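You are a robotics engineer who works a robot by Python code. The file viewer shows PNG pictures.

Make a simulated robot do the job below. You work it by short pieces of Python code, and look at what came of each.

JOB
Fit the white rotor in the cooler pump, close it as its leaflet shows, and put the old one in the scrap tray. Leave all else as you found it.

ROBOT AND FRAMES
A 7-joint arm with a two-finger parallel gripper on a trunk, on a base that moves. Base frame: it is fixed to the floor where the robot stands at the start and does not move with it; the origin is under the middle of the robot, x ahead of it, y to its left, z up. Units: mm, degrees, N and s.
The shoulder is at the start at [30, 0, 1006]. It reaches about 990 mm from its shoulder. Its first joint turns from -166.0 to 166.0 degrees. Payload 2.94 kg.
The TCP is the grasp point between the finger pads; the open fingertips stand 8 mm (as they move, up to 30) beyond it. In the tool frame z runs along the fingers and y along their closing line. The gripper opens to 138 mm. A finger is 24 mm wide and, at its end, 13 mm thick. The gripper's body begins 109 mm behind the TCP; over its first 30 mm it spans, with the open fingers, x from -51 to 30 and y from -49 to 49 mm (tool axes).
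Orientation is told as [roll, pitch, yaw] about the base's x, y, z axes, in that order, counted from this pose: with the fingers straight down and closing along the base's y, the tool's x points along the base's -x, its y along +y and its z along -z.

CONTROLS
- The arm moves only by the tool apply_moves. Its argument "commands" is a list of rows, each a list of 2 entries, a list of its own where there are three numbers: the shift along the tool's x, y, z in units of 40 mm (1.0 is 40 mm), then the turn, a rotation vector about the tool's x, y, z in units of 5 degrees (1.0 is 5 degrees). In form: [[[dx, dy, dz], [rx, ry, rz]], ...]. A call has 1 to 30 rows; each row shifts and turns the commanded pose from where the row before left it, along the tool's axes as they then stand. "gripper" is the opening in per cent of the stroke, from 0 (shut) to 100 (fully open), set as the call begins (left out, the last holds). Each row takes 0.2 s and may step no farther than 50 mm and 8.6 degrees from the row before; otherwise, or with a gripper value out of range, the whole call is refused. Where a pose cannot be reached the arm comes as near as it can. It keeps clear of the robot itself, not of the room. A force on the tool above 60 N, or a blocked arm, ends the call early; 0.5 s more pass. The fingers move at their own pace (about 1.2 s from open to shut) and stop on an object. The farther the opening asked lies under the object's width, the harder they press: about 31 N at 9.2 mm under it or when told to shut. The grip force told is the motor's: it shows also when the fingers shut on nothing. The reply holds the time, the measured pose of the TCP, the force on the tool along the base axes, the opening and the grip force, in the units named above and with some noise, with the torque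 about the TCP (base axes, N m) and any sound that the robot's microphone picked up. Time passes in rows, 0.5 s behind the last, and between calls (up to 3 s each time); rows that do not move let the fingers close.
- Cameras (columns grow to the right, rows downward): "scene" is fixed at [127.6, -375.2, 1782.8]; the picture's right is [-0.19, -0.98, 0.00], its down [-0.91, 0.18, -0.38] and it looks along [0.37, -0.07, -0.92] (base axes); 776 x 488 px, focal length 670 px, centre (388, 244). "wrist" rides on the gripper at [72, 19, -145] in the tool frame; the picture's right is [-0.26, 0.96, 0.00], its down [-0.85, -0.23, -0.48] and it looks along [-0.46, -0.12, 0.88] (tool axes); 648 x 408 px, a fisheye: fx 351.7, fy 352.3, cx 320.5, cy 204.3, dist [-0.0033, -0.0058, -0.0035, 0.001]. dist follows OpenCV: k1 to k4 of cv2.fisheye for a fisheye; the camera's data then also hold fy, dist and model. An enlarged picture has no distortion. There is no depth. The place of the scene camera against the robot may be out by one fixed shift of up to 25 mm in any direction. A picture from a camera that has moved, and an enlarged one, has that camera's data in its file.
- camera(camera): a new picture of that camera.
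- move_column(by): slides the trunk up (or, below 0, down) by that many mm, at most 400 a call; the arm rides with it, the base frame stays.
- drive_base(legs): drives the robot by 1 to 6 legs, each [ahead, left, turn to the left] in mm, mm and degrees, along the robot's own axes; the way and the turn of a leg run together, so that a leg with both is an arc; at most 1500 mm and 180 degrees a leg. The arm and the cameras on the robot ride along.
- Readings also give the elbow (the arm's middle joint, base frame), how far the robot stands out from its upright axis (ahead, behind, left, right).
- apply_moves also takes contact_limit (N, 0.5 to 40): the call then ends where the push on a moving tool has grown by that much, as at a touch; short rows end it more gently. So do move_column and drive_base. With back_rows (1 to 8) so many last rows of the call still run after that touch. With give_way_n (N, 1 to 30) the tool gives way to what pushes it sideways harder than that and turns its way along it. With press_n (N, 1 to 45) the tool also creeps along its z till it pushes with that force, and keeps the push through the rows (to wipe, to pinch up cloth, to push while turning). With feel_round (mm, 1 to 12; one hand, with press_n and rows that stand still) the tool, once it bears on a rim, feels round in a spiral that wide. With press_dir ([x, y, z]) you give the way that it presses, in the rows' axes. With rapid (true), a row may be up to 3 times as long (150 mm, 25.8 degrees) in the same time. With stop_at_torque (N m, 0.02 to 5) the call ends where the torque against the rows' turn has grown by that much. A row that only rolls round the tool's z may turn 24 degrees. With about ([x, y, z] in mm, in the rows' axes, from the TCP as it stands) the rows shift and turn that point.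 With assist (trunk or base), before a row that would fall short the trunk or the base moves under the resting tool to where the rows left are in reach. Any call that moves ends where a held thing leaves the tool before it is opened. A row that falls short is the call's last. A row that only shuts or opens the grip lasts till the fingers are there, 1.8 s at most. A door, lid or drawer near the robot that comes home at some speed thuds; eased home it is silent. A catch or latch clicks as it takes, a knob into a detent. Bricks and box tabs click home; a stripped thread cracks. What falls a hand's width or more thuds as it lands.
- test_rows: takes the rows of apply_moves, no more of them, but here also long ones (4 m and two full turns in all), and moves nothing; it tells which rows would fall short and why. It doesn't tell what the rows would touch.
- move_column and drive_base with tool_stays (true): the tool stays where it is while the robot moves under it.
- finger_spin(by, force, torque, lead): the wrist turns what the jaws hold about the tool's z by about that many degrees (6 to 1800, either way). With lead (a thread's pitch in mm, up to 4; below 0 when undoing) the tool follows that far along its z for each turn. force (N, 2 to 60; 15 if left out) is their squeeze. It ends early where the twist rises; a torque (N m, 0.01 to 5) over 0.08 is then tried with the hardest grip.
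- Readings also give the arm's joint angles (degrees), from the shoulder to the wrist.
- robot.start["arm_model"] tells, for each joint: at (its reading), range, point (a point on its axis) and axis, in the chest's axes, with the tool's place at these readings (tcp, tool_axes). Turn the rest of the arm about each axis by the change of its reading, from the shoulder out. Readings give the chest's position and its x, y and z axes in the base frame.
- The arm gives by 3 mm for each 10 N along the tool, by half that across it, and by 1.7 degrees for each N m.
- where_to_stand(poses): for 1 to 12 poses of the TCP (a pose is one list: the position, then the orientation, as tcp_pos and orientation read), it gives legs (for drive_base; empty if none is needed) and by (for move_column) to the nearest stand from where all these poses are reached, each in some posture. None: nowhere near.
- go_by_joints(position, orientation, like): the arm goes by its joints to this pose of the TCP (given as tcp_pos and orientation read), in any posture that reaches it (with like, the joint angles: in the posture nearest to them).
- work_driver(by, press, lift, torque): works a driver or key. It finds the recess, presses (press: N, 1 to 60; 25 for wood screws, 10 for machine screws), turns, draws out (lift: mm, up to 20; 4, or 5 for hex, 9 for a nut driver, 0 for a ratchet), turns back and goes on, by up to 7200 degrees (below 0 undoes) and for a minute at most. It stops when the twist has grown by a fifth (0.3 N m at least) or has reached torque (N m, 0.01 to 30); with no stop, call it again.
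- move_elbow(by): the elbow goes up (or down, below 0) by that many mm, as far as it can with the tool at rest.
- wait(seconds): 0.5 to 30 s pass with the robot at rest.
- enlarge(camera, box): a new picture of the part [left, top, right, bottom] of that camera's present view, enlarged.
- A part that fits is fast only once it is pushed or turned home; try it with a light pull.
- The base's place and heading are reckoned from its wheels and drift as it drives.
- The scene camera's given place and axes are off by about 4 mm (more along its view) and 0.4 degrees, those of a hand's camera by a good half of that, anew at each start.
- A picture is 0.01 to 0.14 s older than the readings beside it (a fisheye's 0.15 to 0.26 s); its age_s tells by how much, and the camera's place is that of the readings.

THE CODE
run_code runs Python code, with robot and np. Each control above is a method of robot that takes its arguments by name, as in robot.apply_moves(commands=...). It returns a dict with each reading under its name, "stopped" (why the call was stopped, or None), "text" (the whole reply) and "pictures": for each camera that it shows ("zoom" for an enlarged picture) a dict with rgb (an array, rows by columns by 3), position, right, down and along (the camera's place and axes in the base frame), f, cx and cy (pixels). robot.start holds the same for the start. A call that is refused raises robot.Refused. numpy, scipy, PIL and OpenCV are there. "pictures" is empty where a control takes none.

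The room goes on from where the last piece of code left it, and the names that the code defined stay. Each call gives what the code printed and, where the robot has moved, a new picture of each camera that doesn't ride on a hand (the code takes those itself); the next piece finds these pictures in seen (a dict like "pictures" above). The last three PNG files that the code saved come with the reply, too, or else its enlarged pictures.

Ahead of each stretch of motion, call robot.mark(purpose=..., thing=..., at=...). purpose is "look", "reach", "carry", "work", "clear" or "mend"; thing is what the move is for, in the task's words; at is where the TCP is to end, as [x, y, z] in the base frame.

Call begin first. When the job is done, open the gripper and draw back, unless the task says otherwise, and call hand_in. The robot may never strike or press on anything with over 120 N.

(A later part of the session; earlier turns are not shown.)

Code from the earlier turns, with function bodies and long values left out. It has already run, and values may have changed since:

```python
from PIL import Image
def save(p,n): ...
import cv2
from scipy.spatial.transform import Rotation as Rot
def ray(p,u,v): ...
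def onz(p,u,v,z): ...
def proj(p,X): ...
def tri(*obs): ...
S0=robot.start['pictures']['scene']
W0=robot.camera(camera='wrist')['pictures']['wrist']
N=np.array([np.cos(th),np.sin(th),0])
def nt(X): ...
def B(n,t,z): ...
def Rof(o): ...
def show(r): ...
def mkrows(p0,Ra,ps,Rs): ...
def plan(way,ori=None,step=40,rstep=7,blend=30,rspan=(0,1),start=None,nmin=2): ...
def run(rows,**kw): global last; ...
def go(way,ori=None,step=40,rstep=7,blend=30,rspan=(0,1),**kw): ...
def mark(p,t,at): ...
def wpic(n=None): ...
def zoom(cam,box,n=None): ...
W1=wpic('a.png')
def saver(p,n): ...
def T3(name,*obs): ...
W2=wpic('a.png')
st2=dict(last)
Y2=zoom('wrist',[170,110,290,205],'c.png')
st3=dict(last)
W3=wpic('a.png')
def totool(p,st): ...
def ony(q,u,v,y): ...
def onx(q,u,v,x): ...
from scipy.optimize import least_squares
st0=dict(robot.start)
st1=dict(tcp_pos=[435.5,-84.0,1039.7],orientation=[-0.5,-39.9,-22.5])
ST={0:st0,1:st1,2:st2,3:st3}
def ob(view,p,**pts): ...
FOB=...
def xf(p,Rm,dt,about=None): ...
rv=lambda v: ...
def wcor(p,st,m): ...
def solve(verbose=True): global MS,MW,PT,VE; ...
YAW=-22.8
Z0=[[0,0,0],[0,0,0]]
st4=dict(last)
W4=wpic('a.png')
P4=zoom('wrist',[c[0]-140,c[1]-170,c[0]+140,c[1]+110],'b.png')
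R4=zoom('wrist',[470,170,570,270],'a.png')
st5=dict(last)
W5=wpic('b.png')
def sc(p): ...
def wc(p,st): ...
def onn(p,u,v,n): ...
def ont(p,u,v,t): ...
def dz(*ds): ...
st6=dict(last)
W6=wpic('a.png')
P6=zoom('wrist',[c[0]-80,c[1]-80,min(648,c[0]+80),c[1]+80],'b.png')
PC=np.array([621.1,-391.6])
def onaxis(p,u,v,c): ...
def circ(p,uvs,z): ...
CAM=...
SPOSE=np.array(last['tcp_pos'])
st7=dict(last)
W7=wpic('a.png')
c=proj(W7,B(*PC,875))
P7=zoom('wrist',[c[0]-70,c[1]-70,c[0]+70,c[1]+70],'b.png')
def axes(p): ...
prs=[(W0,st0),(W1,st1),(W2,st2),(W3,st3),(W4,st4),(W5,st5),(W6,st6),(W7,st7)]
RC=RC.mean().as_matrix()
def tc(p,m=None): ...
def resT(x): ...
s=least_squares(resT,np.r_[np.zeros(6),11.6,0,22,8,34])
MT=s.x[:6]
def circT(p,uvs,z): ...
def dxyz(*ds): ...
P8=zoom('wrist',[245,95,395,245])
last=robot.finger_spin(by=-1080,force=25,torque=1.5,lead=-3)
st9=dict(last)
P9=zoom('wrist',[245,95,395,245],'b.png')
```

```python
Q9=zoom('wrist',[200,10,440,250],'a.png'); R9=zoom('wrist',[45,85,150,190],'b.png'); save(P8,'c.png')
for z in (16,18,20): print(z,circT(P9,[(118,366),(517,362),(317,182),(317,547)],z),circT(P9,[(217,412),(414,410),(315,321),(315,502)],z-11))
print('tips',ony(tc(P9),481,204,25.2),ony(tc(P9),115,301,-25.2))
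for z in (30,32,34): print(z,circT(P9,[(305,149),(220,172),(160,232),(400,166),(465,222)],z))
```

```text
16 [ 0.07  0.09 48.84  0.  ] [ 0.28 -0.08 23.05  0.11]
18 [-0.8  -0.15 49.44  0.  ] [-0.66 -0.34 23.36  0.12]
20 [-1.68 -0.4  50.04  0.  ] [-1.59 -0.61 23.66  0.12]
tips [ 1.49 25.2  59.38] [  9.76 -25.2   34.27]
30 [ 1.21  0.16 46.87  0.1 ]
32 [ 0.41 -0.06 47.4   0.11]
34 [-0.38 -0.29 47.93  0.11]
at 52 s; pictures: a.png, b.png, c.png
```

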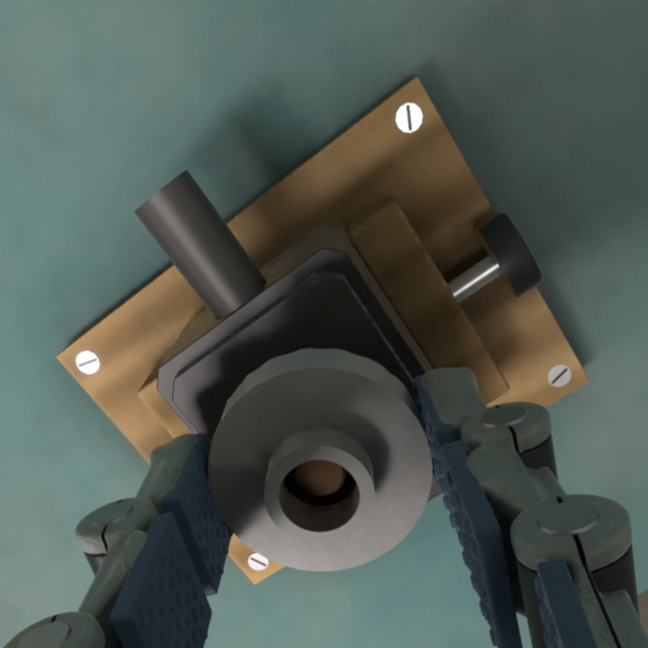

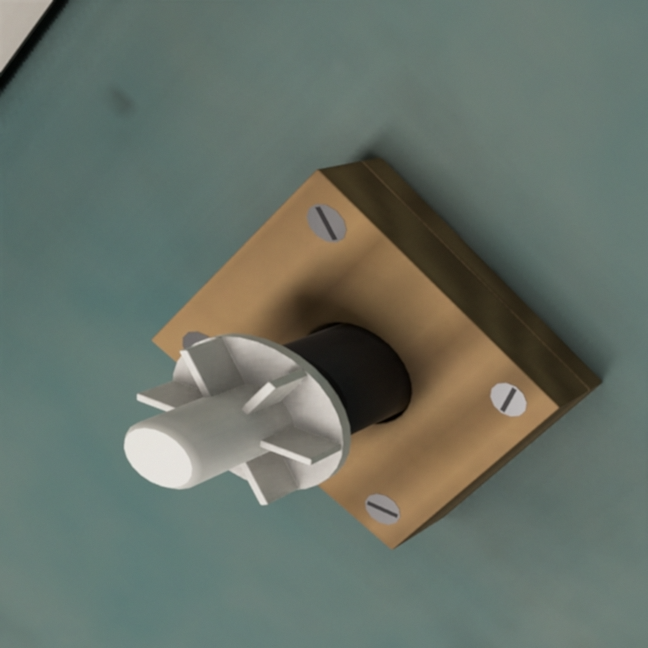

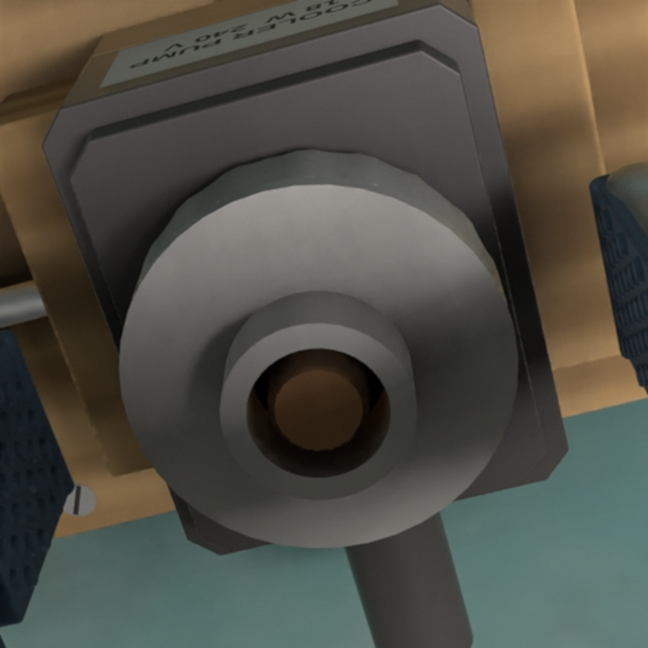

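```python
ST[9]=st9
ob(9,Q9,a=(88,362.5),b=(409.5,117.5),c=(560,376.5),d=(258.5,561.5))
ob(9,R9,rt=(158,457),rBR=(327,223),rFR=(508.5,399.5),rFL=(382.5,509.5))
s=solve()
print('pump',nt(np.mean([PT[k] for k in 'abcd'],0)),nt(np.mean([PT['s%d'%k] for k in (1,2,3,4)],0)),'stand',nt(np.mean([PT[k] for k in ('rFL','rFR','rBL','rBR')],0)))
CP=np.array([605,-262.])
p=np.array(last['tcp_pos'])
mark('carry','cap',B(*CP,831))
go([p+[0,0,50],B(*CP,950),B(*CP,840)],[0,0,57],blend=30,rspan=(0.1,0.97),rstep=7.5)
run(dz(3,2,2,2,2,2,2),contact_limit=4)
st10=dict(last); W10=wpic('a.png'); P10=zoom('wrist',[245,95,395,245],'b.png')
SZ10=zoom('scene',[465,228,555,318],'c.png')
```

```text
cost 101.31475059435097 115 MW [-1.37  0.99 -1.57 -0.04  0.07  0.01] [0.45 0.31 0.72 0.07 0.1  0.09] MS [11.08  8.15 -6.36 -0.18  0.28 -0.06] base [-1.26 -1.02  0.12] fg [11.81  1.07 25.35  7.6  33.53]
0 [-0.03  0.02 -0.06  0.02  0.02 -0.  ]
1 [ 0.03 -0.03 -0.26  0.08  0.02  0.02]
2 [-0.28 -0.5  -0.26 -0.1   0.06  0.02]
3 [ 0.8   0.39  0.53  0.03 -0.14 -0.05]
4 [-1.15 -0.32 -0.34  0.02  0.04  0.02]
9 [ 0.62  0.42  0.4   0.07 -0.03 -0.  ]
a [ 663.54 -333.92  812.35] [0.46 0.37 0.98]
b [ 663.22 -450.18  812.37] [0.39 0.41 0.99]
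c [ 577.18 -449.95  812.38] [0.39 0.39 0.99]
d [ 577.48 -333.91  812.36] [0.39 0.4  0.99]
rBL [ 751.86 -221.14  818.36] [0.74 0.54 0.99]
rBR [ 751.71 -263.24  818.33] [0.66 0.44 1.  ]
rFL [ 709.78 -221.05  818.33] [0.63 0.47 0.98]
rFR [ 709.69 -263.06  818.35] [0.57 0.41 0.98]
rt [ 730.86 -242.11  866.08] [0.63 0.43 0.9 ]
s1 [ 595.29 -412.76  897.19] [0.39 0.39 0.91]
s2 [ 595.44 -370.76  897.21] [0.43 0.33 0.91]
s3 [ 646.34 -371.1   897.22] [0.56 0.36 0.91]
s4 [ 646.25 -413.    897.18] [0.51 0.44 0.91]
pump [ 620.35 -391.99  812.36] [ 620.83 -391.91  897.2 ] stand [ 730.76 -242.12  818.35]
t 55.9 stop None tcp [456.4, -475.7, 839.6] nt [ 604.62 -262.72  839.6 ] ori [-0.2, -0.2, 57.3] F [-0.3, 0.3, -0.3] M [-0.05, -0.02, -0.02] w 48.6 gf 30.8
   > joints allow a turn about the tool's z of: [270.0, -170.0]
t 57.9 stop stopped in row 7: the force on the tool changed by as much as was asked; the commanded pose now lies on the row's line, as far along as the tool got tcp [456.5, -475.6, 829.4] nt [ 604.68 -262.59  829.4 ] ori [-0.1, -0.2, 57.3] F [1.1, 0.0, 0.9] M [0.0, 0.02, -0.01] w 48.6 gf 31.3
   > joints allow a turn about the tool's z of: [270.0, -170.0]
   > stopped in row 7: the force on the tool changed by as much as was asked; the commanded pose now lies on the row's line, as far along as the tool got
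at 58 s; pictures: scene, a.png, b.png, c.png
```

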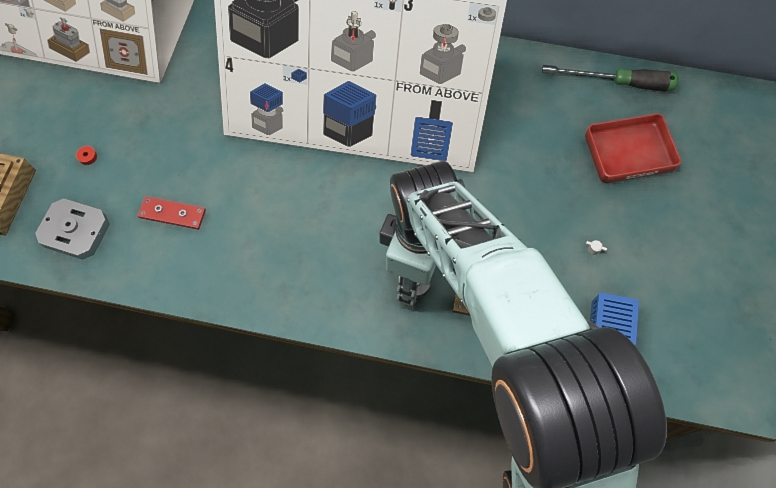

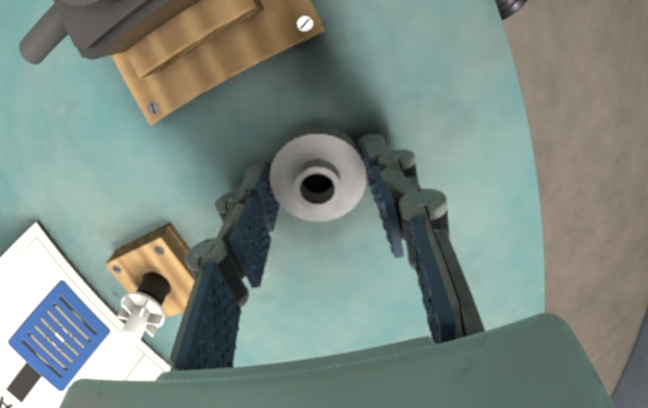

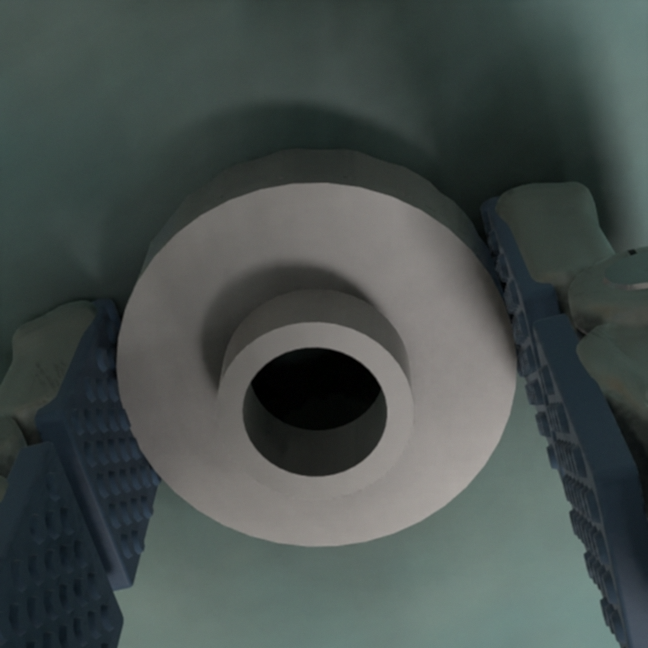

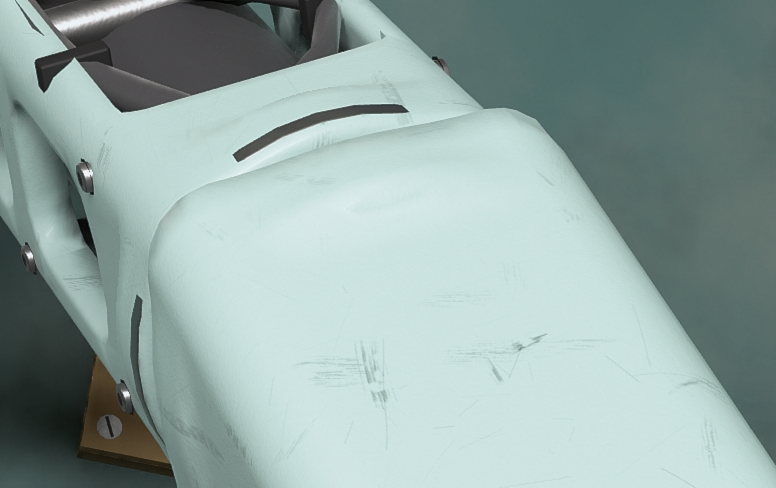

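```python
PC=np.array([620.5,-392.0]); RCN=np.array([730.8,-242.1])
def wcv(p,v): return xf(wcor(p,ST[v],MW),rv(VE[v][3:]),VE[v][:3],np.array(ST[v]['tcp_pos']))
q4=wcv(R4,4); q9=wcv(R9,9)
for z in (839,841,843): print('disc top',z,circ(q4,[(296,425),(400,338),(487,380),(330,484),(335,362)],z))
T3('vane tip',(q4,521,425),(q9,264,504)); T3('vane tip2',(q4,325,462),(q9,274,382))
print('hole',circ(q4,[(236,345),(315,277),(358,300),(265,295),(252,373)],818))
CPOSE=np.array(last['tcp_pos'])
mark('clear','cap',CPOSE+[0,0,40])
run([Z0,Z0]+dz(-8,-16,-20),gripper=48)
mark('reach','old rotor',B(*PC,932))
go([CPOSE+[0,0,115],B(*PC,945),B(*PC,932)],[0,0,YAW],blend=45,rspan=(0.0,0.95),rstep=7.5,gripper=26)
st11=dict(last); W11=wpic('a.png'); P11=zoom('wrist',[255,85,385,215],'b.png')
SZ11=zoom('scene',[465,228,555,318],'c.png')
```

```text
disc top 839 [ 734.99 -239.12   30.07    0.32]
disc top 841 [ 733.21 -240.39   29.77    0.32]
disc top 843 [ 731.42 -241.66   29.48    0.32]
vane tip [ 717.85 -239.92  862.22] [3.9, 3.9]
vane tip2 [ 730.98 -256.15  851.24] [0.2, 0.2]
hole [ 731.03 -242.08   20.88    0.07]
t 59.6 stop None tcp [455.7, -475.5, 873.5] nt [ 603.9  -262.81  873.5 ] ori [-0.1, -0.2, 57.3] F [0.4, -0.9, -0.1] M [-0.02, 0.0, -0.04] w 66.3 gf 0.1
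   > joints allow a turn about the tool's z of: [270.0, -170.0]
t 63.0 stop None tcp [421.8, -600.6, 931.4] nt [ 620.9 -391.3  931.4] ori [-0.3, 0.2, -22.8] F [0.4, -0.7, 0.1] M [0.01, 0.04, 0.03] w 36.2 gf 0.2
   > joints allow a turn about the tool's z of: [170.0, -190.0]
at 63 s; pictures: scene, a.png, b.png, c.png
```

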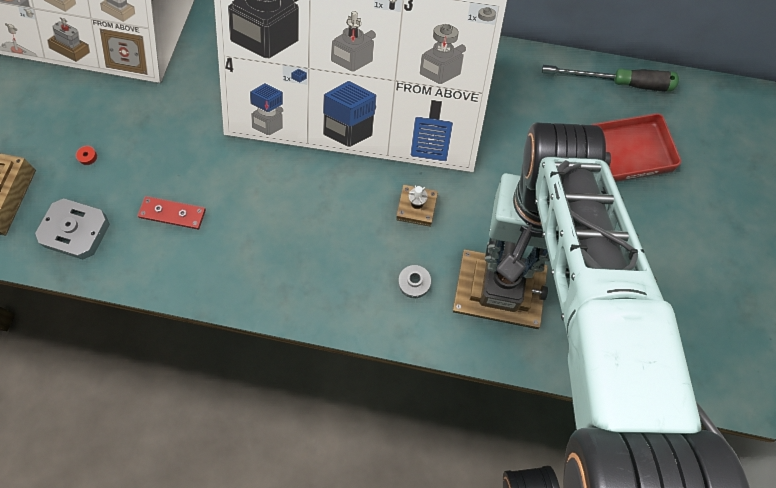

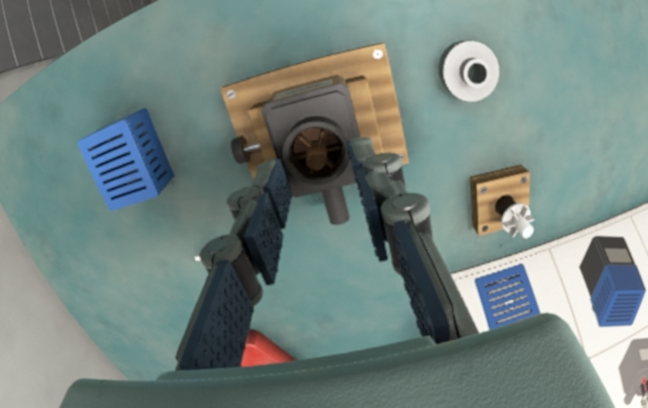

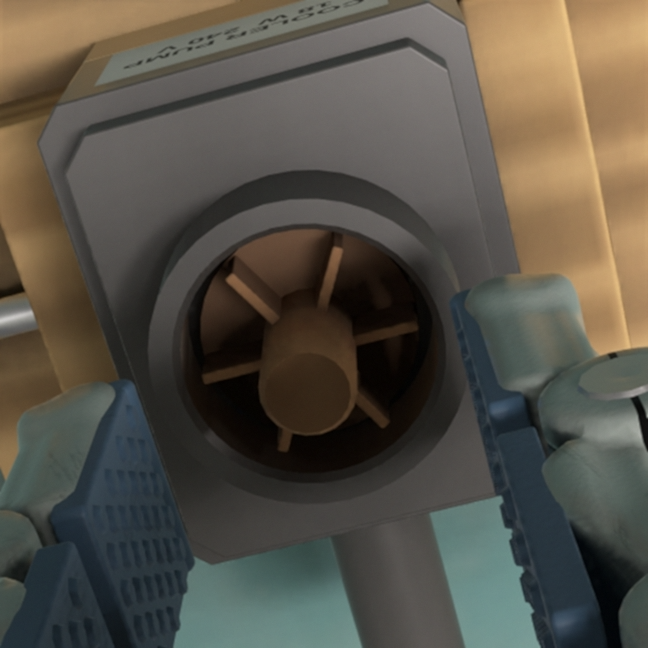

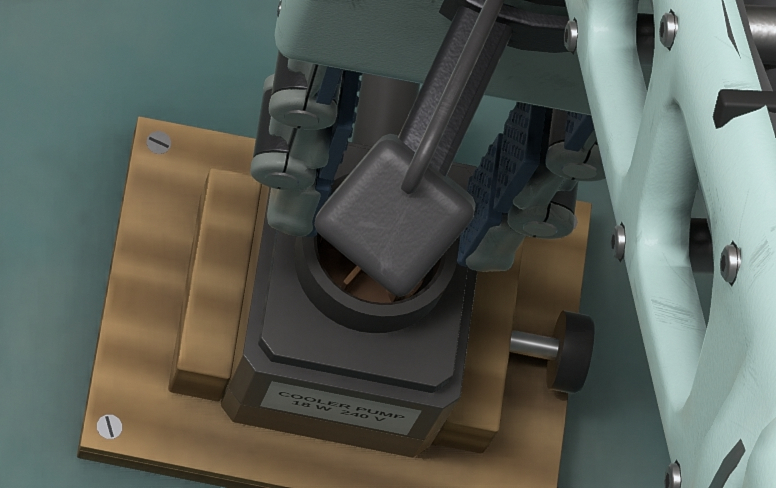

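```python
print(nt(W11['position']-Rof(st11['orientation'])@CAM))
for z in (39,41,43): print('hub',z,circT(P11,[(264,393),(350,393),(307,352),(307,434)],z))
for z in (51,53,55,57): print('neck inner',z,circT(P11,[(186,352),(433,348),(310,224),(310,472)],z),circT(P11,[(148,352),(310,198),(310,502),(195,240),(420,240)],z))
q=sc(SZ11)
for z in (875,877,879): print(z,circ(q,[(316,250),(340,289),(381,303),(420,292),(443,268)],z))
P11b=zoom('wrist',[280,115,350,185]); Image.fromarray(np.clip((P11b['rgb']/255.)**0.55*255,0,255).astype('uint8')).save('a.png')
print('tips',ony(tc(P11),131,381,-19),ony(tc(P11),195,561,-19),onx(tc(P11),131,381,11.8),onx(tc(P11),450,298,11.8))
```

```text
[ 619.93 -390.61  931.81]
hub 39 [ 1.46 -0.78 10.26  0.04]
hub 41 [ 0.71 -1.   10.37  0.04]
hub 43 [-0.04 -1.22 10.48  0.04]
neck inner 51 [ 2.09 -0.36 31.61  0.43] [ 1.65 -0.64 39.98  0.07]
neck inner 53 [ 1.4  -0.57 31.93  0.44] [ 0.94 -0.85 40.39  0.07]
neck inner 55 [ 0.7  -0.78 32.26  0.44] [ 0.24 -1.06 40.79  0.07]
neck inner 57 [-0.   -0.98 32.58  0.45] [-0.46 -1.27 41.2   0.07]
875 [ 622.4  -392.42   35.      0.22]
877 [ 621.62 -392.18   34.93    0.22]
879 [ 620.83 -391.94   34.85    0.22]
tips [ 10.55 -19.    32.72] [-13.72 -19.    33.48] [ 11.8  -18.19  29.02] [11.8  18.32 28.98]
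at 63 s; pictures: a.png
```

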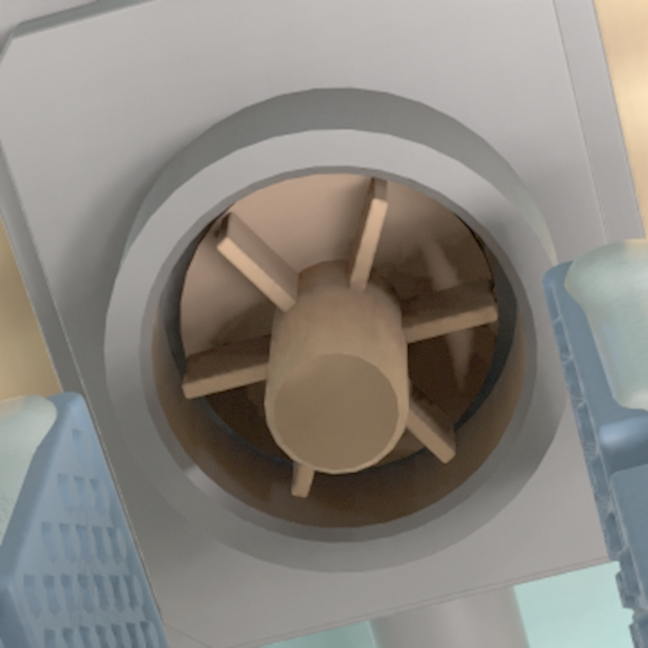

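```python
mark('reach','old rotor',B(*PC,909.3))
run(dxyz((0.5,-0.6,10),(0.2,-0.3,8),(0,0,4.2)))
run([Z0]*2,gripper=0)
st12=dict(last); W12=wpic(); P12=zoom('wrist',[265,105,375,215],'a.png'); print(nt(W12['position']-Rof(st12['orientation'])@CAM))
Q12=zoom('wrist',[195,30,425,230])
if 8<last['grip_width']<14:
    mark('work','old rotor',B(*PC,980))
    run(dz(-2,-4,-6,-8,-10,-12,-12,-10,-6))
    st13=dict(last); W13=wpic('b.png'); P13=zoom('wrist',[255,75,385,205]); Image.fromarray(np.clip((P13['rgb']/255.)**0.6*255,0,255).astype('uint8')).save('c.png')
```

```text
t 63.9 stop None tcp [420.4, -600.2, 909.2] nt [ 619.46 -391.47  909.2 ] ori [-0.3, 0.2, -22.7] F [0.3, -0.1, 0.6] M [-0.05, 0.03, -0.01] w 36.2 gf 0.0
   > joints allow a turn about the tool's z of: [210.0, -190.0]
t 64.9 stop None tcp [420.4, -600.1, 909.3] nt [ 619.42 -391.38  909.3 ] ori [-0.3, 0.2, -22.7] F [0.0, 0.5, 0.0] M [0.03, 0.01, -0.04] w 11.7 gf 30.6
   > mean force: [-0.11, 0.16, -0.13]
   > joints allow a turn about the tool's z of: [210.0, -190.0]
[ 620.73 -391.79  909.31]
t 67.1 stop None tcp [421.2, -601.3, 981.5] nt [ 620.62 -392.18  981.5 ] ori [-0.3, 0.1, -22.7] F [0.7, 0.6, -0.5] M [0.0, -0.02, 0.01] w 11.7 gf 30.4
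   > joints allow a turn about the tool's z of: [170.0, -180.0]
at 67 s; pictures: scene, a.png, b.png, c.png
```

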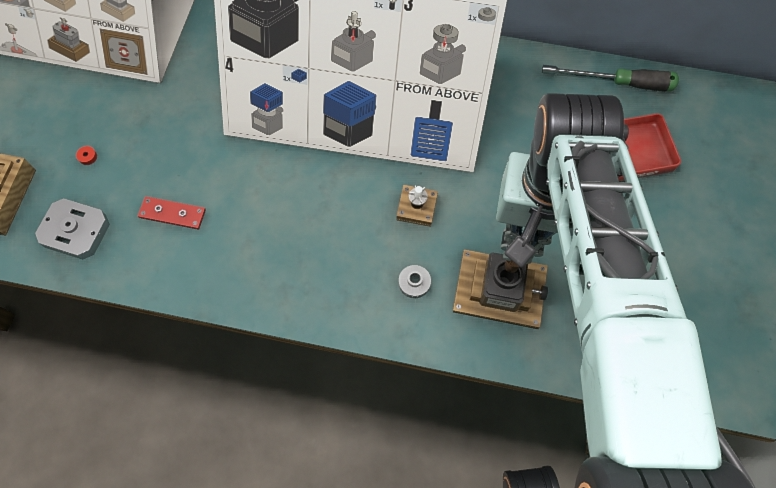

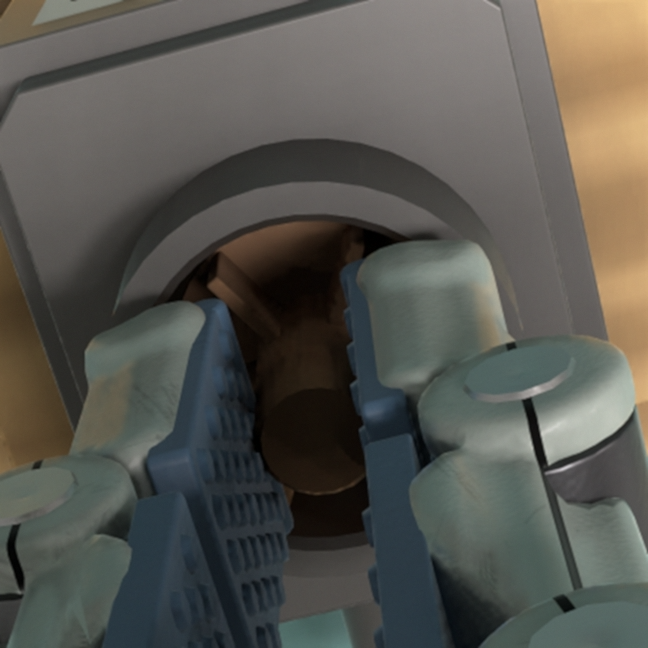

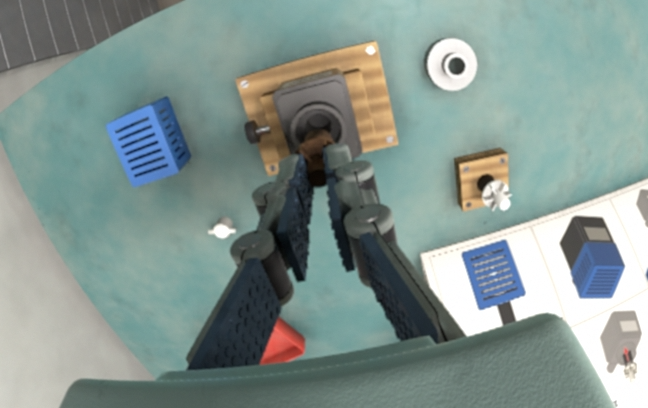

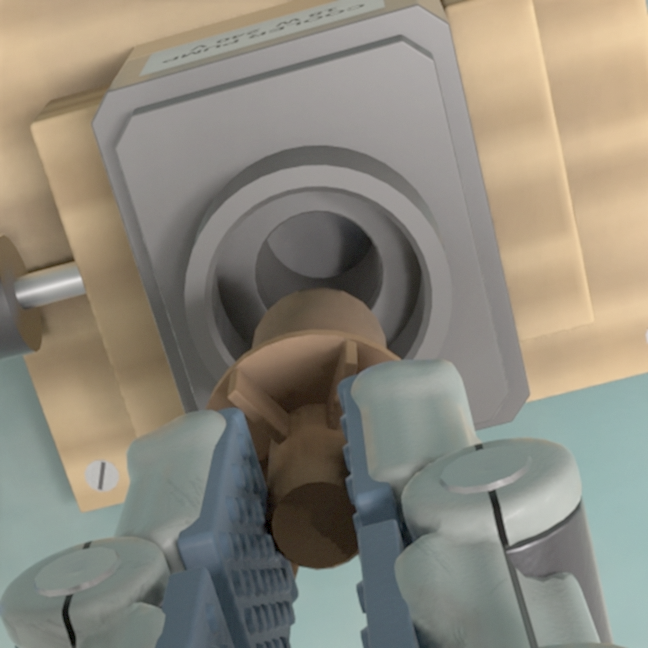

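```python
for z in (70,75,80,85): print('magnet bottom',z,circT(P13,[(322,288),(280,300),(259,322),(362,300),(381,322)],z))
for z in (115,118,121): print('well',z,circT(P13,[(256,272),(383,270),(320,210),(275,228),(365,228)],z))
for z in (145,150,155): print('well floor',z,circT(P13,[(268,238),(320,278),(371,238),(290,268),(350,268)],z))
print('hub',circT(P13,[(272,526),(316,483),(316,568),(346,556)],19),circT(P12,[(261,440),(313,388),(313,494),(350,480)],19))
TR=np.array([nt(onz(sc(S0),*uv,825)) for uv in [(588,124),(664,114),(681,163),(606,178)]]); print(TR,TR.mean(0))
print([nt(onz(wcv(Y2,2),*uv,825)) for uv in [(590,368),(326,503),(94,425),(370,254)]])
TC=TR.mean(0)[:2]
for lean in (0,8,12,16):
    rows=plan([B(TC[0]-25,TC[1]+5,965),B(TC[0]-25,TC[1]+5,885)],[0,-lean,YAW],blend=70)
    print(lean,len(rows),robot.test_rows(commands=rows)['text'])
```

```text
magnet bottom 70 [ 1.52  0.88 19.01  0.05]
magnet bottom 75 [-0.08  0.44 19.45  0.05]
magnet bottom 80 [-1.69 -0.   19.9   0.06]
magnet bottom 85 [-3.29 -0.45 20.34  0.06]
well 115 [ 0.37  0.44 20.32  0.04]
well 118 [-0.44  0.22 20.55  0.04]
well 121 [-1.25 -0.01 20.79  0.04]
well floor 145 [ 0.6   0.47 18.7   0.05]
well floor 150 [-0.6   0.13 19.02  0.05]
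well floor 155 [-1.81 -0.2  19.34  0.05]
hub [-0.47 -0.05  9.94  0.1 ] [-0.45  0.04 10.19  0.14]
[[ 927.48 -492.36  825.  ]
 [ 972.7  -614.88  825.  ]
 [ 884.42 -646.26  825.  ]
 [ 832.47 -529.64  825.  ]] [ 904.27 -570.79  825.  ]
[array([ 928.3 , -495.92,  825.  ]), array([ 974.07, -611.32,  825.  ]), array([ 887.03, -647.85,  825.  ]), array([ 838.44, -531.76,  825.  ])]
0 13 every row is in reach
8 13 every row is in reach
12 13 every row is in reach
16 13 every row is in reach
at 67 s; pictures: scene
```

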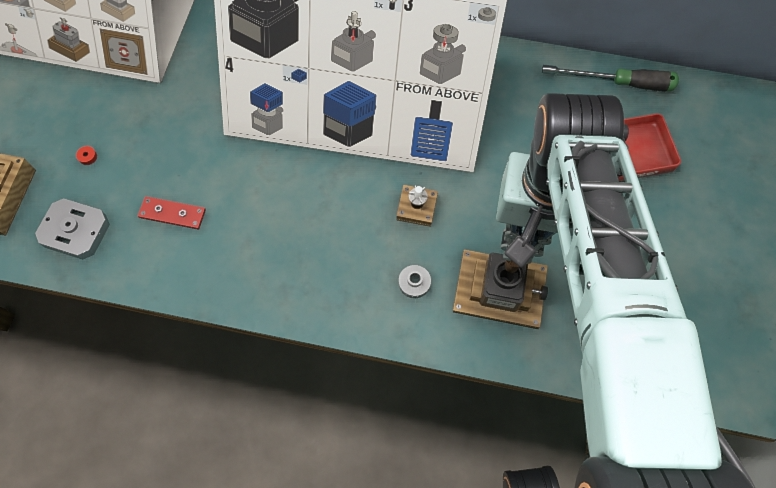

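```python
mark('carry','old rotor',B(882,-567,879))
go([B(882,-567,950),B(882,-567,890)],[0,-5,YAW],blend=70)
print(last['joint angles'],last['chest position'])
run(dz(3,3,2,2,2,2,2,2,2),contact_limit=3)
W14=wpic('a.png'); zoom('wrist',[235,75,405,245],'b.png');
```

```text
t 70.0 stop None tcp [594.2, -862.6, 887.3] nt [ 881.05 -566.48  887.3 ] ori [0.3, -4.9, -22.8] F [-0.2, 0.7, 0.1] M [-0.02, -0.02, -0.03] w 11.7 gf 30.6
   > joints allow a turn about the tool's z of: [190.0, -170.0]
[25.6, 56.4, -13.6, 42.9, 12.9, 76.9, -12.4] [-32.4, -515.5, 1005.6]
t 71.2 stop stopped in row 4: the force on the tool changed by as much as was asked; the commanded pose now lies on the row's line, as far along as the tool got tcp [594.4, -863.8, 884.2] nt [ 881.7  -567.51  884.2 ] ori [0.5, -4.9, -22.9] F [-0.3, -0.6, 0.5] M [-0.02, 0.03, -0.02] w 11.7 gf 30.6
   > joints allow a turn about the tool's z of: [190.0, -170.0]
   > stopped in row 4: the force on the tool changed by as much as was asked; the commanded pose now lies on the row's line, as far along as the tool got
at 71 s; pictures: scene, a.png, b.png
```

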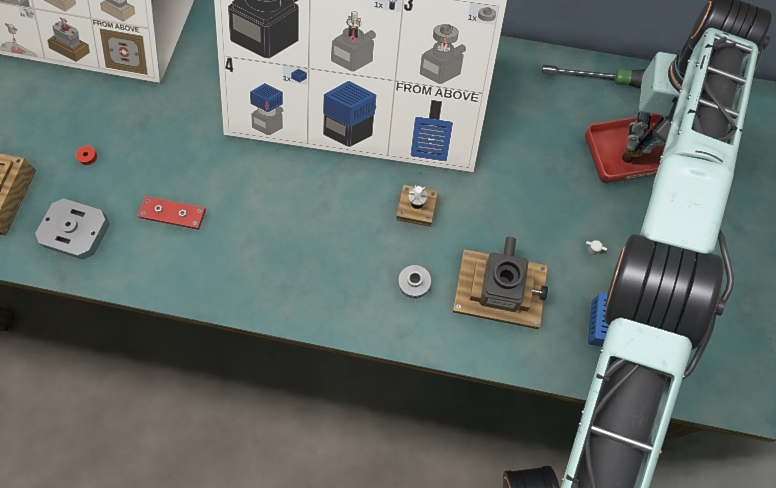

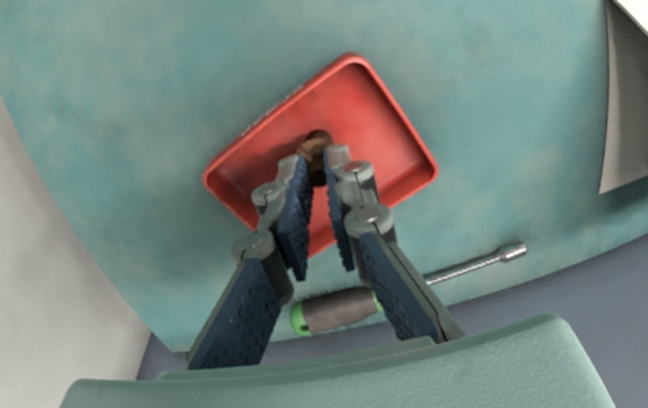

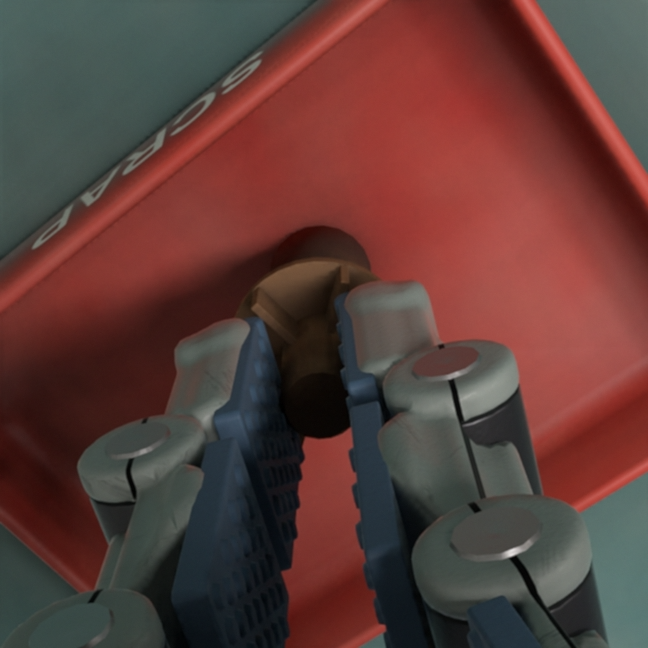

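```python
SZ14=zoom('scene',[480,245,535,300],'c.png')
p=np.array(last['tcp_pos'])
mark('clear','old rotor',p)
run([Z0],gripper=26)
mark('reach','white rotor',B(*RCN,884.5))
go([p+[0,0,45]-4*N,B(745,-450,945),B(*RCN,935),B(*RCN,906)],[0,0,YAW],blend=45)
st15=dict(last); W15=wpic('a.png'); P15=zoom('wrist',[255,85,385,215],'b.png'); print(nt(W15['position']-Rof(st15['orientation'])@CAM))
```

```text
t 72.0 stop None tcp [594.4, -863.8, 884.1] nt [ 881.7  -567.51  884.1 ] ori [0.5, -4.9, -22.9] F [0.2, 0.1, 0.1] M [-0.03, -0.02, -0.01] w 35.8 gf 0.0
   > mean force: [-0.42, -0.13, -0.09]
   > joints allow a turn about the tool's z of: [190.0, -170.0]
t 75.5 stop None tcp [581.9, -504.6, 902.5] nt [ 731.55 -240.95  902.5 ] ori [-0.3, -0.2, -22.9] F [-0.7, 0.1, 0.7] M [0.0, 0.0, -0.03] w 35.8 gf 0.0
   > joints allow a turn about the tool's z of: [170.0, -220.0]
[ 732.08 -240.07  902.61]
at 76 s; pictures: scene, c.png, a.png, b.png
```

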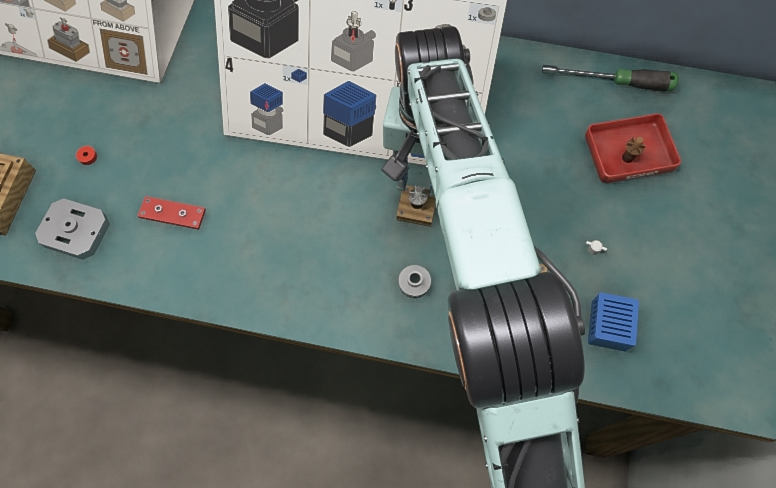

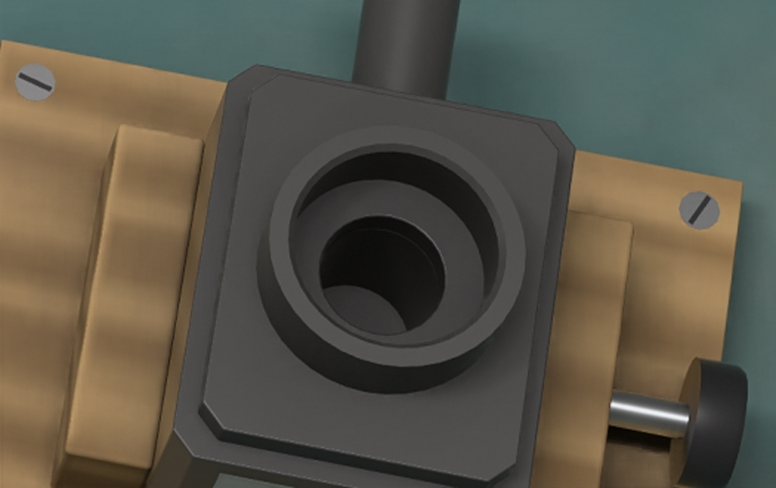

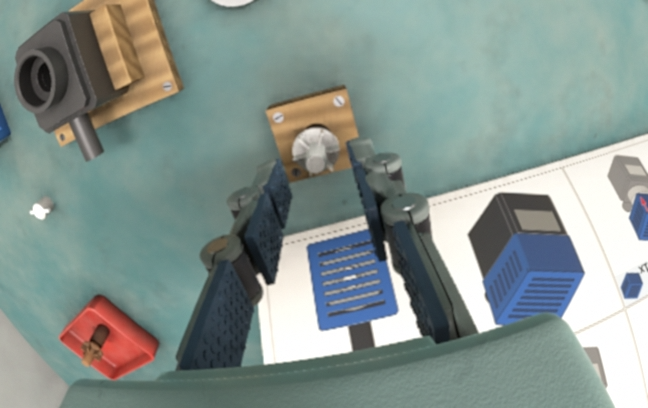

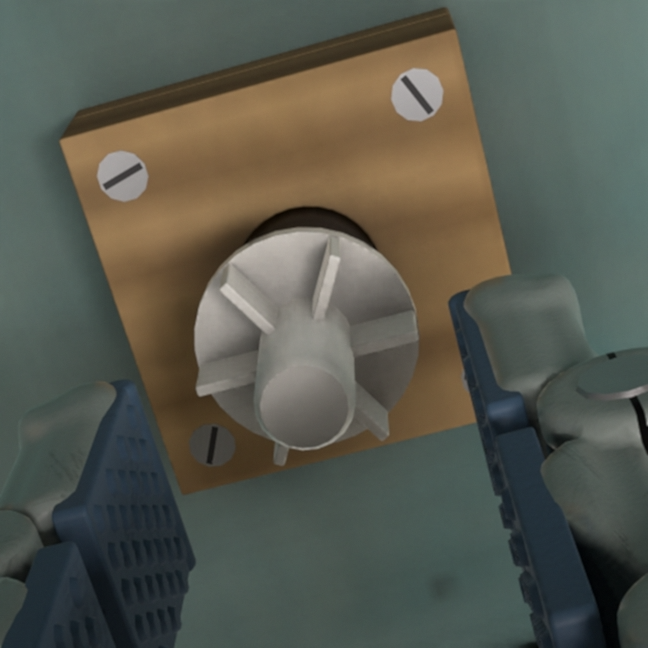

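```python
h=circT(P15,[(261,406),(350,406),(305,364),(305,449)],36.5); d=circT(P15,[(195,340),(419,340),(307,230),(230,262),(385,262)],59)
sx=np.array([onz(tc(P15),*uv,84.2) for uv in [(122.5,176),(417,95),(212.5,445)]])
print(h,d,(sx[1]+sx[2])/2,np.linalg.norm(sx[0]-sx[1]),np.linalg.norm(sx[0]-sx[2]))
assert np.hypot(*h[:2])<4
R=Rof(last['orientation']); g=np.array(last['tcp_pos'])+R@[h[0],h[1],36.5]+[0,0,19.2]
go([g],[0,0,YAW],step=9)
run([Z0]*2,gripper=0)
st16=dict(last); W16=wpic(); P16=zoom('wrist',[265,105,375,215],'a.png'); print(nt(W16['position']-Rof(st16['orientation'])@CAM))
if 8<last['grip_width']<14:
    mark('carry','white rotor',B(*PC,910))
    p=np.array(last['tcp_pos'])
    go([p+[0,0,100],B(*PC,985),B(*PC,966)],[0,0,YAW],blend=45,step=30)
    st17=dict(last); W17=wpic('b.png'); P17=zoom('wrist',[255,75,385,205]); Image.fromarray(np.clip((P17['rgb']/255.)**0.6*255,0,255).astype('uint8')).save('c.png');print(nt(W17['position']-Rof(st17['orientation'])@CAM))
```

```text
[ 0.81 -1.12 10.55  0.06] [ 0.89 -1.05 28.85  0.1 ] [ 1.15 -0.83 84.2 ] 41.85011920951821 41.76218700071655
t 76.6 stop None tcp [581.4, -505.7, 886.2] nt [ 731.52 -242.16  886.2 ] ori [0.2, 0.0, -22.9] F [-0.6, -0.1, 0.4] M [0.01, 0.04, -0.02] w 35.8 gf 0.1
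   > joints allow a turn about the tool's z of: [180.0, -220.0]
t 77.5 stop None tcp [580.1, -506.6, 884.8] nt [ 730.66 -243.49  884.8 ] ori [0.2, 0.0, -22.9] F [0.1, -0.5, 1.0] M [-0.01, 0.01, 0.0] w 12.1 gf 31.0
   > mean force: [0.06, 0.0, 0.21]
   > joints allow a turn about the tool's z of: [180.0, -220.0]
[ 730.68 -242.1   884.59]
t 80.5 stop None tcp [421.5, -599.0, 967.0] nt [ 620.01 -389.94  967.  ] ori [0.0, 0.3, -22.7] F [0.2, -0.2, -1.1] M [0.01, -0.01, 0.01] w 12.1 gf 30.1
   > joints allow a turn about the tool's z of: [170.0, -180.0]
[ 620.92 -391.06  968.08]
at 80 s; pictures: scene, a.png, b.png, c.png
```

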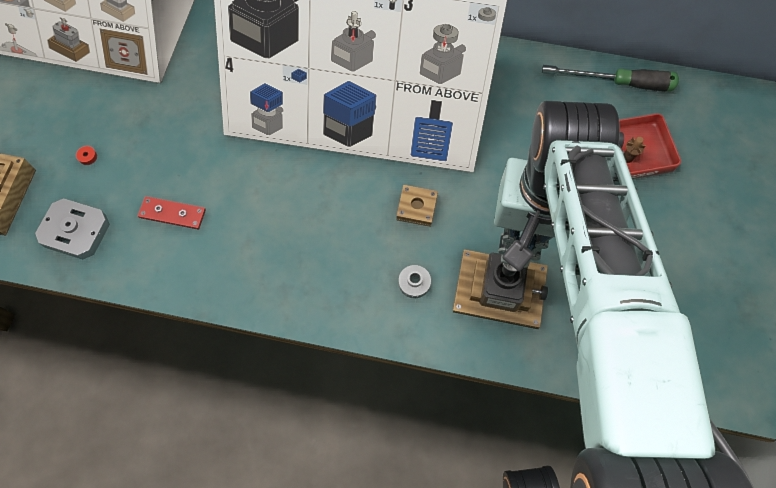

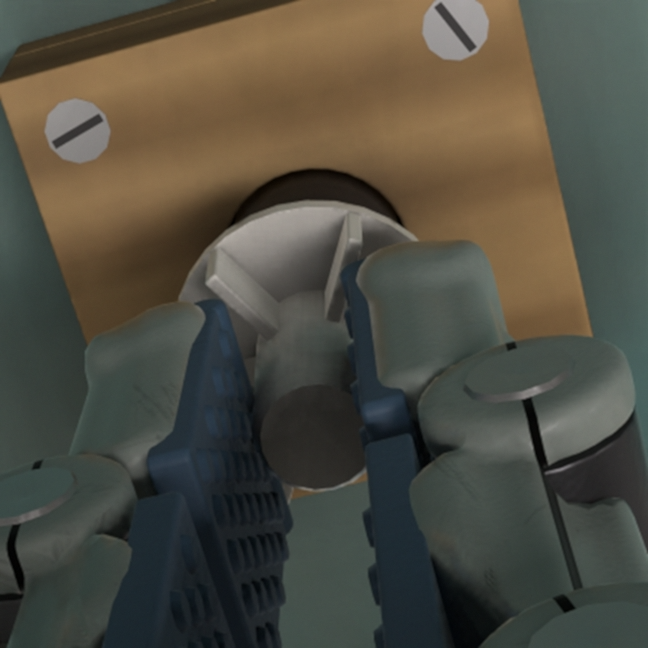

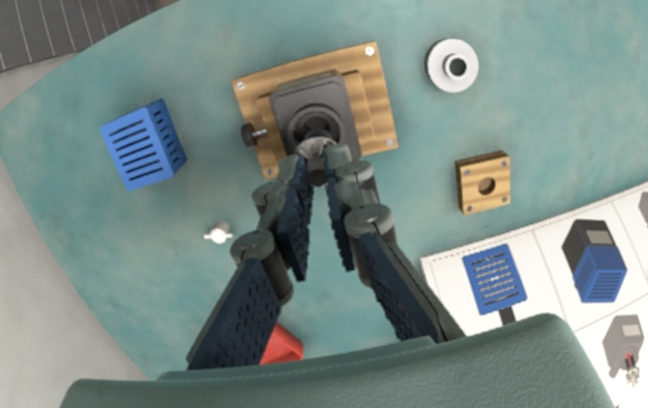

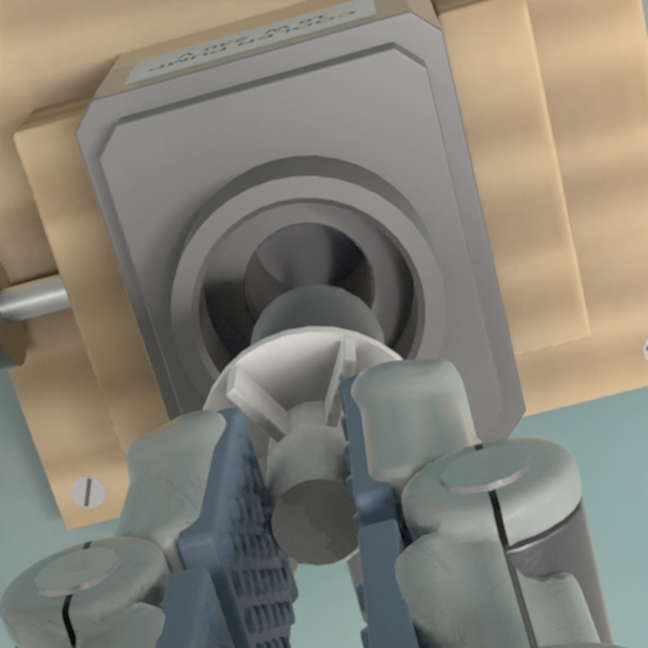

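```python
from scipy.ndimage import map_coordinates, gaussian_filter
def fitedge(p,c,dia,z,a0=-180,a1=180,sign=0,rng=1.2):
    q=tc(p); g=gaussian_filter((p['rgb'].astype(float)/255)**0.6,(1,1,0)); c=np.array(c,float); r=dia/2
    for it in range(3):
        X=[]
        for a in np.radians(np.linspace(a0,a1,40)):
            rs=np.linspace(r-rng,r+rng,49); P_=np.array([[c[0]+x*np.cos(a),c[1]+x*np.sin(a),z] for x in rs]); uv=np.array([proj(q,x) for x in P_])
            v=np.array([map_coordinates(g[...,k],[uv[:,1]-.5,uv[:,0]-.5],order=1) for k in range(3)]); dv=np.gradient(v,axis=1)
            e=np.linalg.norm(dv,axis=0) if sign==0 else sign*dv.sum(0); X.append(P_[np.argmax(e),:2])
        X=np.array(X); s=least_squares(lambda x:np.linalg.norm(X-x[:2],axis=1)-x[2],[*c,r],loss='cauchy',f_scale=0.08); c,r=s.x[:2],s.x[2]
    return np.r_[c,2*r,np.median(abs(s.fun))]
print('new: well',circT(P17,[(245,285),(372,280),(309,222),(262,242),(355,240)],104.5),fitedge(P17,(0.5,-1.5),20.6,104.5,-100,120))
print('neck',fitedge(P17,(0.5,-1.3),40.4,88.8,-70,100))
for z in (76,78,80): print('foot',z,circT(P17,[(318,285),(275,299),(254,325),(360,297),(380,322)],z))
print('disc',circT(P17,[(318,331),(250,351),(213,398),(380,345),(397,358)],42),'hub',circT(P17,[(272,522),(316,479),(316,565),(346,553)],19))
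print('old: well',fitedge(P13,(-0.4,0.2),20.6,118.5,-100,120),'neck',fitedge(P13,(0,0),40.4,102.8,-70,100))
print('old seated neck',fitedge(P12,(0,0),40.4,30.6,-40,70))
```

```text
new: well [ 1.88 -0.86 19.6   0.07] [ 1.63 -0.93 19.87  0.07]
neck [ 1.92 -0.83 40.03  0.01]
foot 76 [ 0.19  0.19 19.35  0.07]
foot 78 [-0.45  0.01 19.53  0.07]
foot 80 [-1.09 -0.17 19.7   0.07]
disc [ 0.16  0.46 27.96  0.08] hub [-0.07  0.09 10.01  0.12]
old: well [-0.68 -0.01 20.64  0.05] neck [-0.4  -0.01 41.07  0.01]
old seated neck [-0.33 -0.03 40.68  0.  ]
at 80 s; pictures: none, as the robot has not moved
```

```python
def bright(p,n): Image.fromarray(np.clip((p['rgb']/255.)**0.6*255,0,255).astype('uint8')).save(n)
P18=zoom('wrist',[255,75,385,205]); bright(P18,'a.png'); print(P18['age_s'],P17['age_s'],nt(P18['position']-Rof(st17['orientation'])@CAM))
print('well',fitedge(P18,(1,-1),20.2,104.5,-100,120),'neck',fitedge(P18,(1,-1),40.4,88.8,-70,100))
print('well',fitedge(P17,(1.7,-1),20.2,104.5,-100,120),'neck',fitedge(P17,(1.5,-1),40.6,88.8,-100,110,rng=.8))
Q18=zoom('wrist',[215,20,415,220],'b.png')
def overlay(p,circs,n):
    im=np.ascontiguousarray(np.clip((p['rgb']/255.)**0.6*255,0,255).astype('uint8')); q=tc(p)
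    for c,z in circs:
        for a in np.radians(np.arange(0,360,6)):
            u,v=proj(q,[c[0]+c[2]/2*np.cos(a),c[1]+c[2]/2*np.sin(a),z]); cv2.circle(im,(int(u),int(v)),1,(255,0,0),-1)
    Image.fromarray(im).save(n)
overlay(P18,[(fitedge(P18,(1,-1),20.2,104.5,-100,120),104.5),(fitedge(P18,(1,-1),40.4,88.8,-70,100),88.8)],'a.png')
overlay(P13,[((-0.68,0,20.64),118.5),((-0.4,0,41.07),102.8)],'c.png')
```

```text
0.195 0.195 [ 620.92 -391.06  968.08]
well [ 1.72 -0.96 19.74  0.05] neck [ 1.94 -0.83 39.99  0.  ]
well [ 1.7  -0.96 19.75  0.04] neck [ 1.92 -0.83 40.04  0.03]
at 80 s; pictures: b.png, a.png, c.png
```

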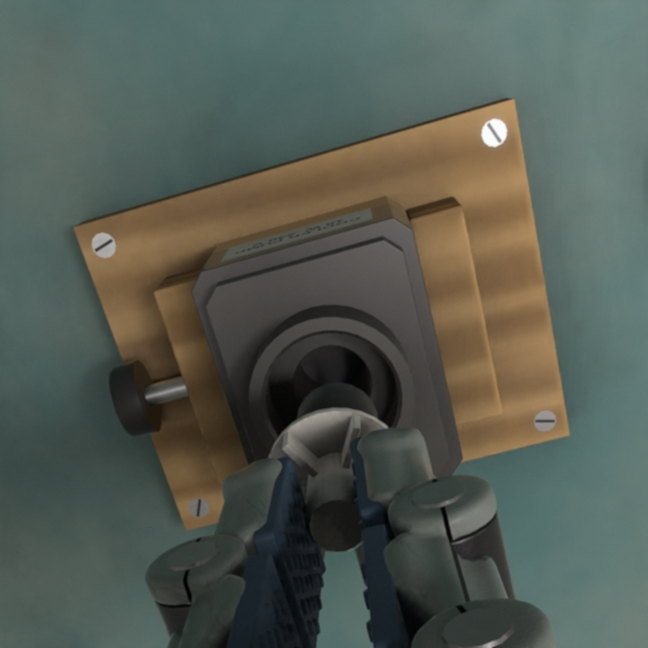

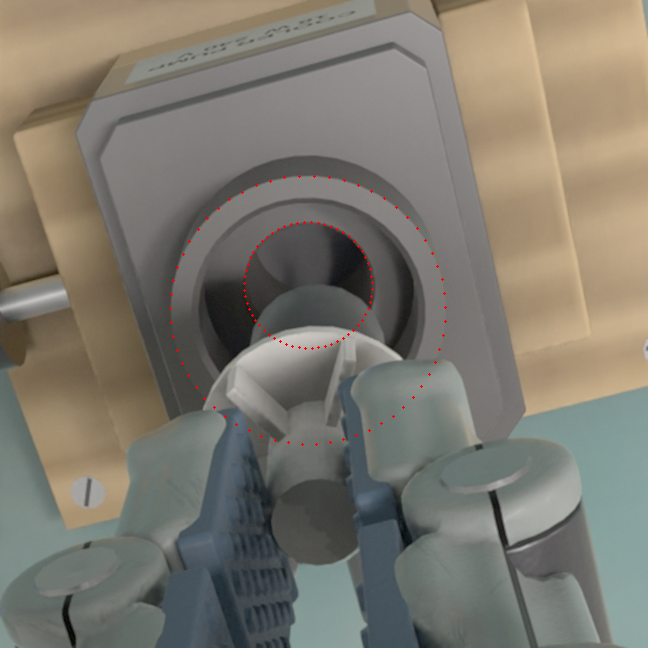

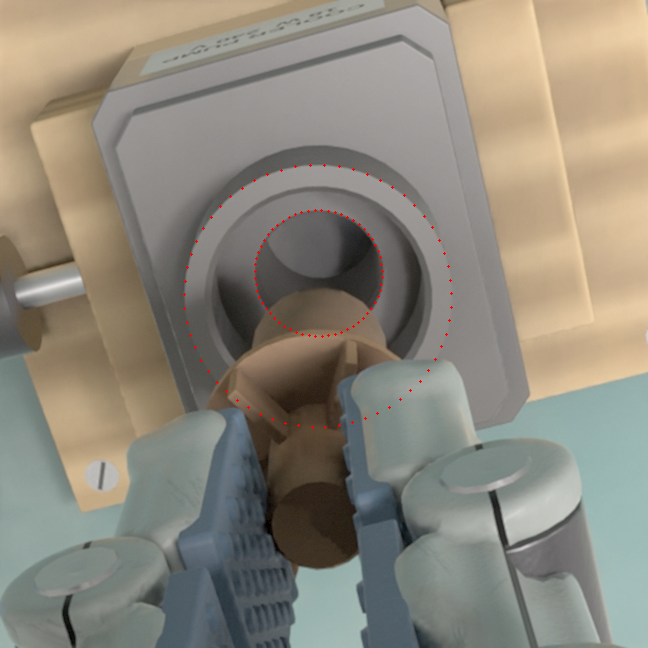

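```python
def rest(s=0.5):
    global last
    last=robot.wait(seconds=s); show(last)
rest()
def neck(p,z,c=(0.5,-0.5),a0=-70,a1=100):
    f=fitedge(p,c,40.68,z,a0,a1,rng=1.5); o=tc(p)['position']; return o+(np.r_[f[:2],z]-o)*40.68/f[2], f[3]
P18=zoom('wrist',[255,75,385,205]); print(nt(P18['position']-Rof(last['orientation'])@CAM))
nk,e=neck(P18,89); print(nk,e); overlay(P18,[((*nk[:2],40.68),nk[2])],'a.png')
print(fitedge(P18,nk[:2],20.3,nk[2]+15.7,-80,110))
```

```text
t 81.0 stop None tcp [422.6, -599.7, 967.6] nt [ 621.29 -390.16  967.6 ] ori [0.0, 0.2, -22.7] F [1.3, -0.5, -0.1] M [0.01, 0.0, -0.01] w 12.1 gf 30.7
   > mean force: [-0.1, -0.01, -0.22]
[ 621.1  -390.88  968.7 ]
[-0.05 -1.21 88.35] 0.011861953373477618
[-0.26 -1.34 20.06  0.05]
at 81 s; pictures: scene, a.png
```

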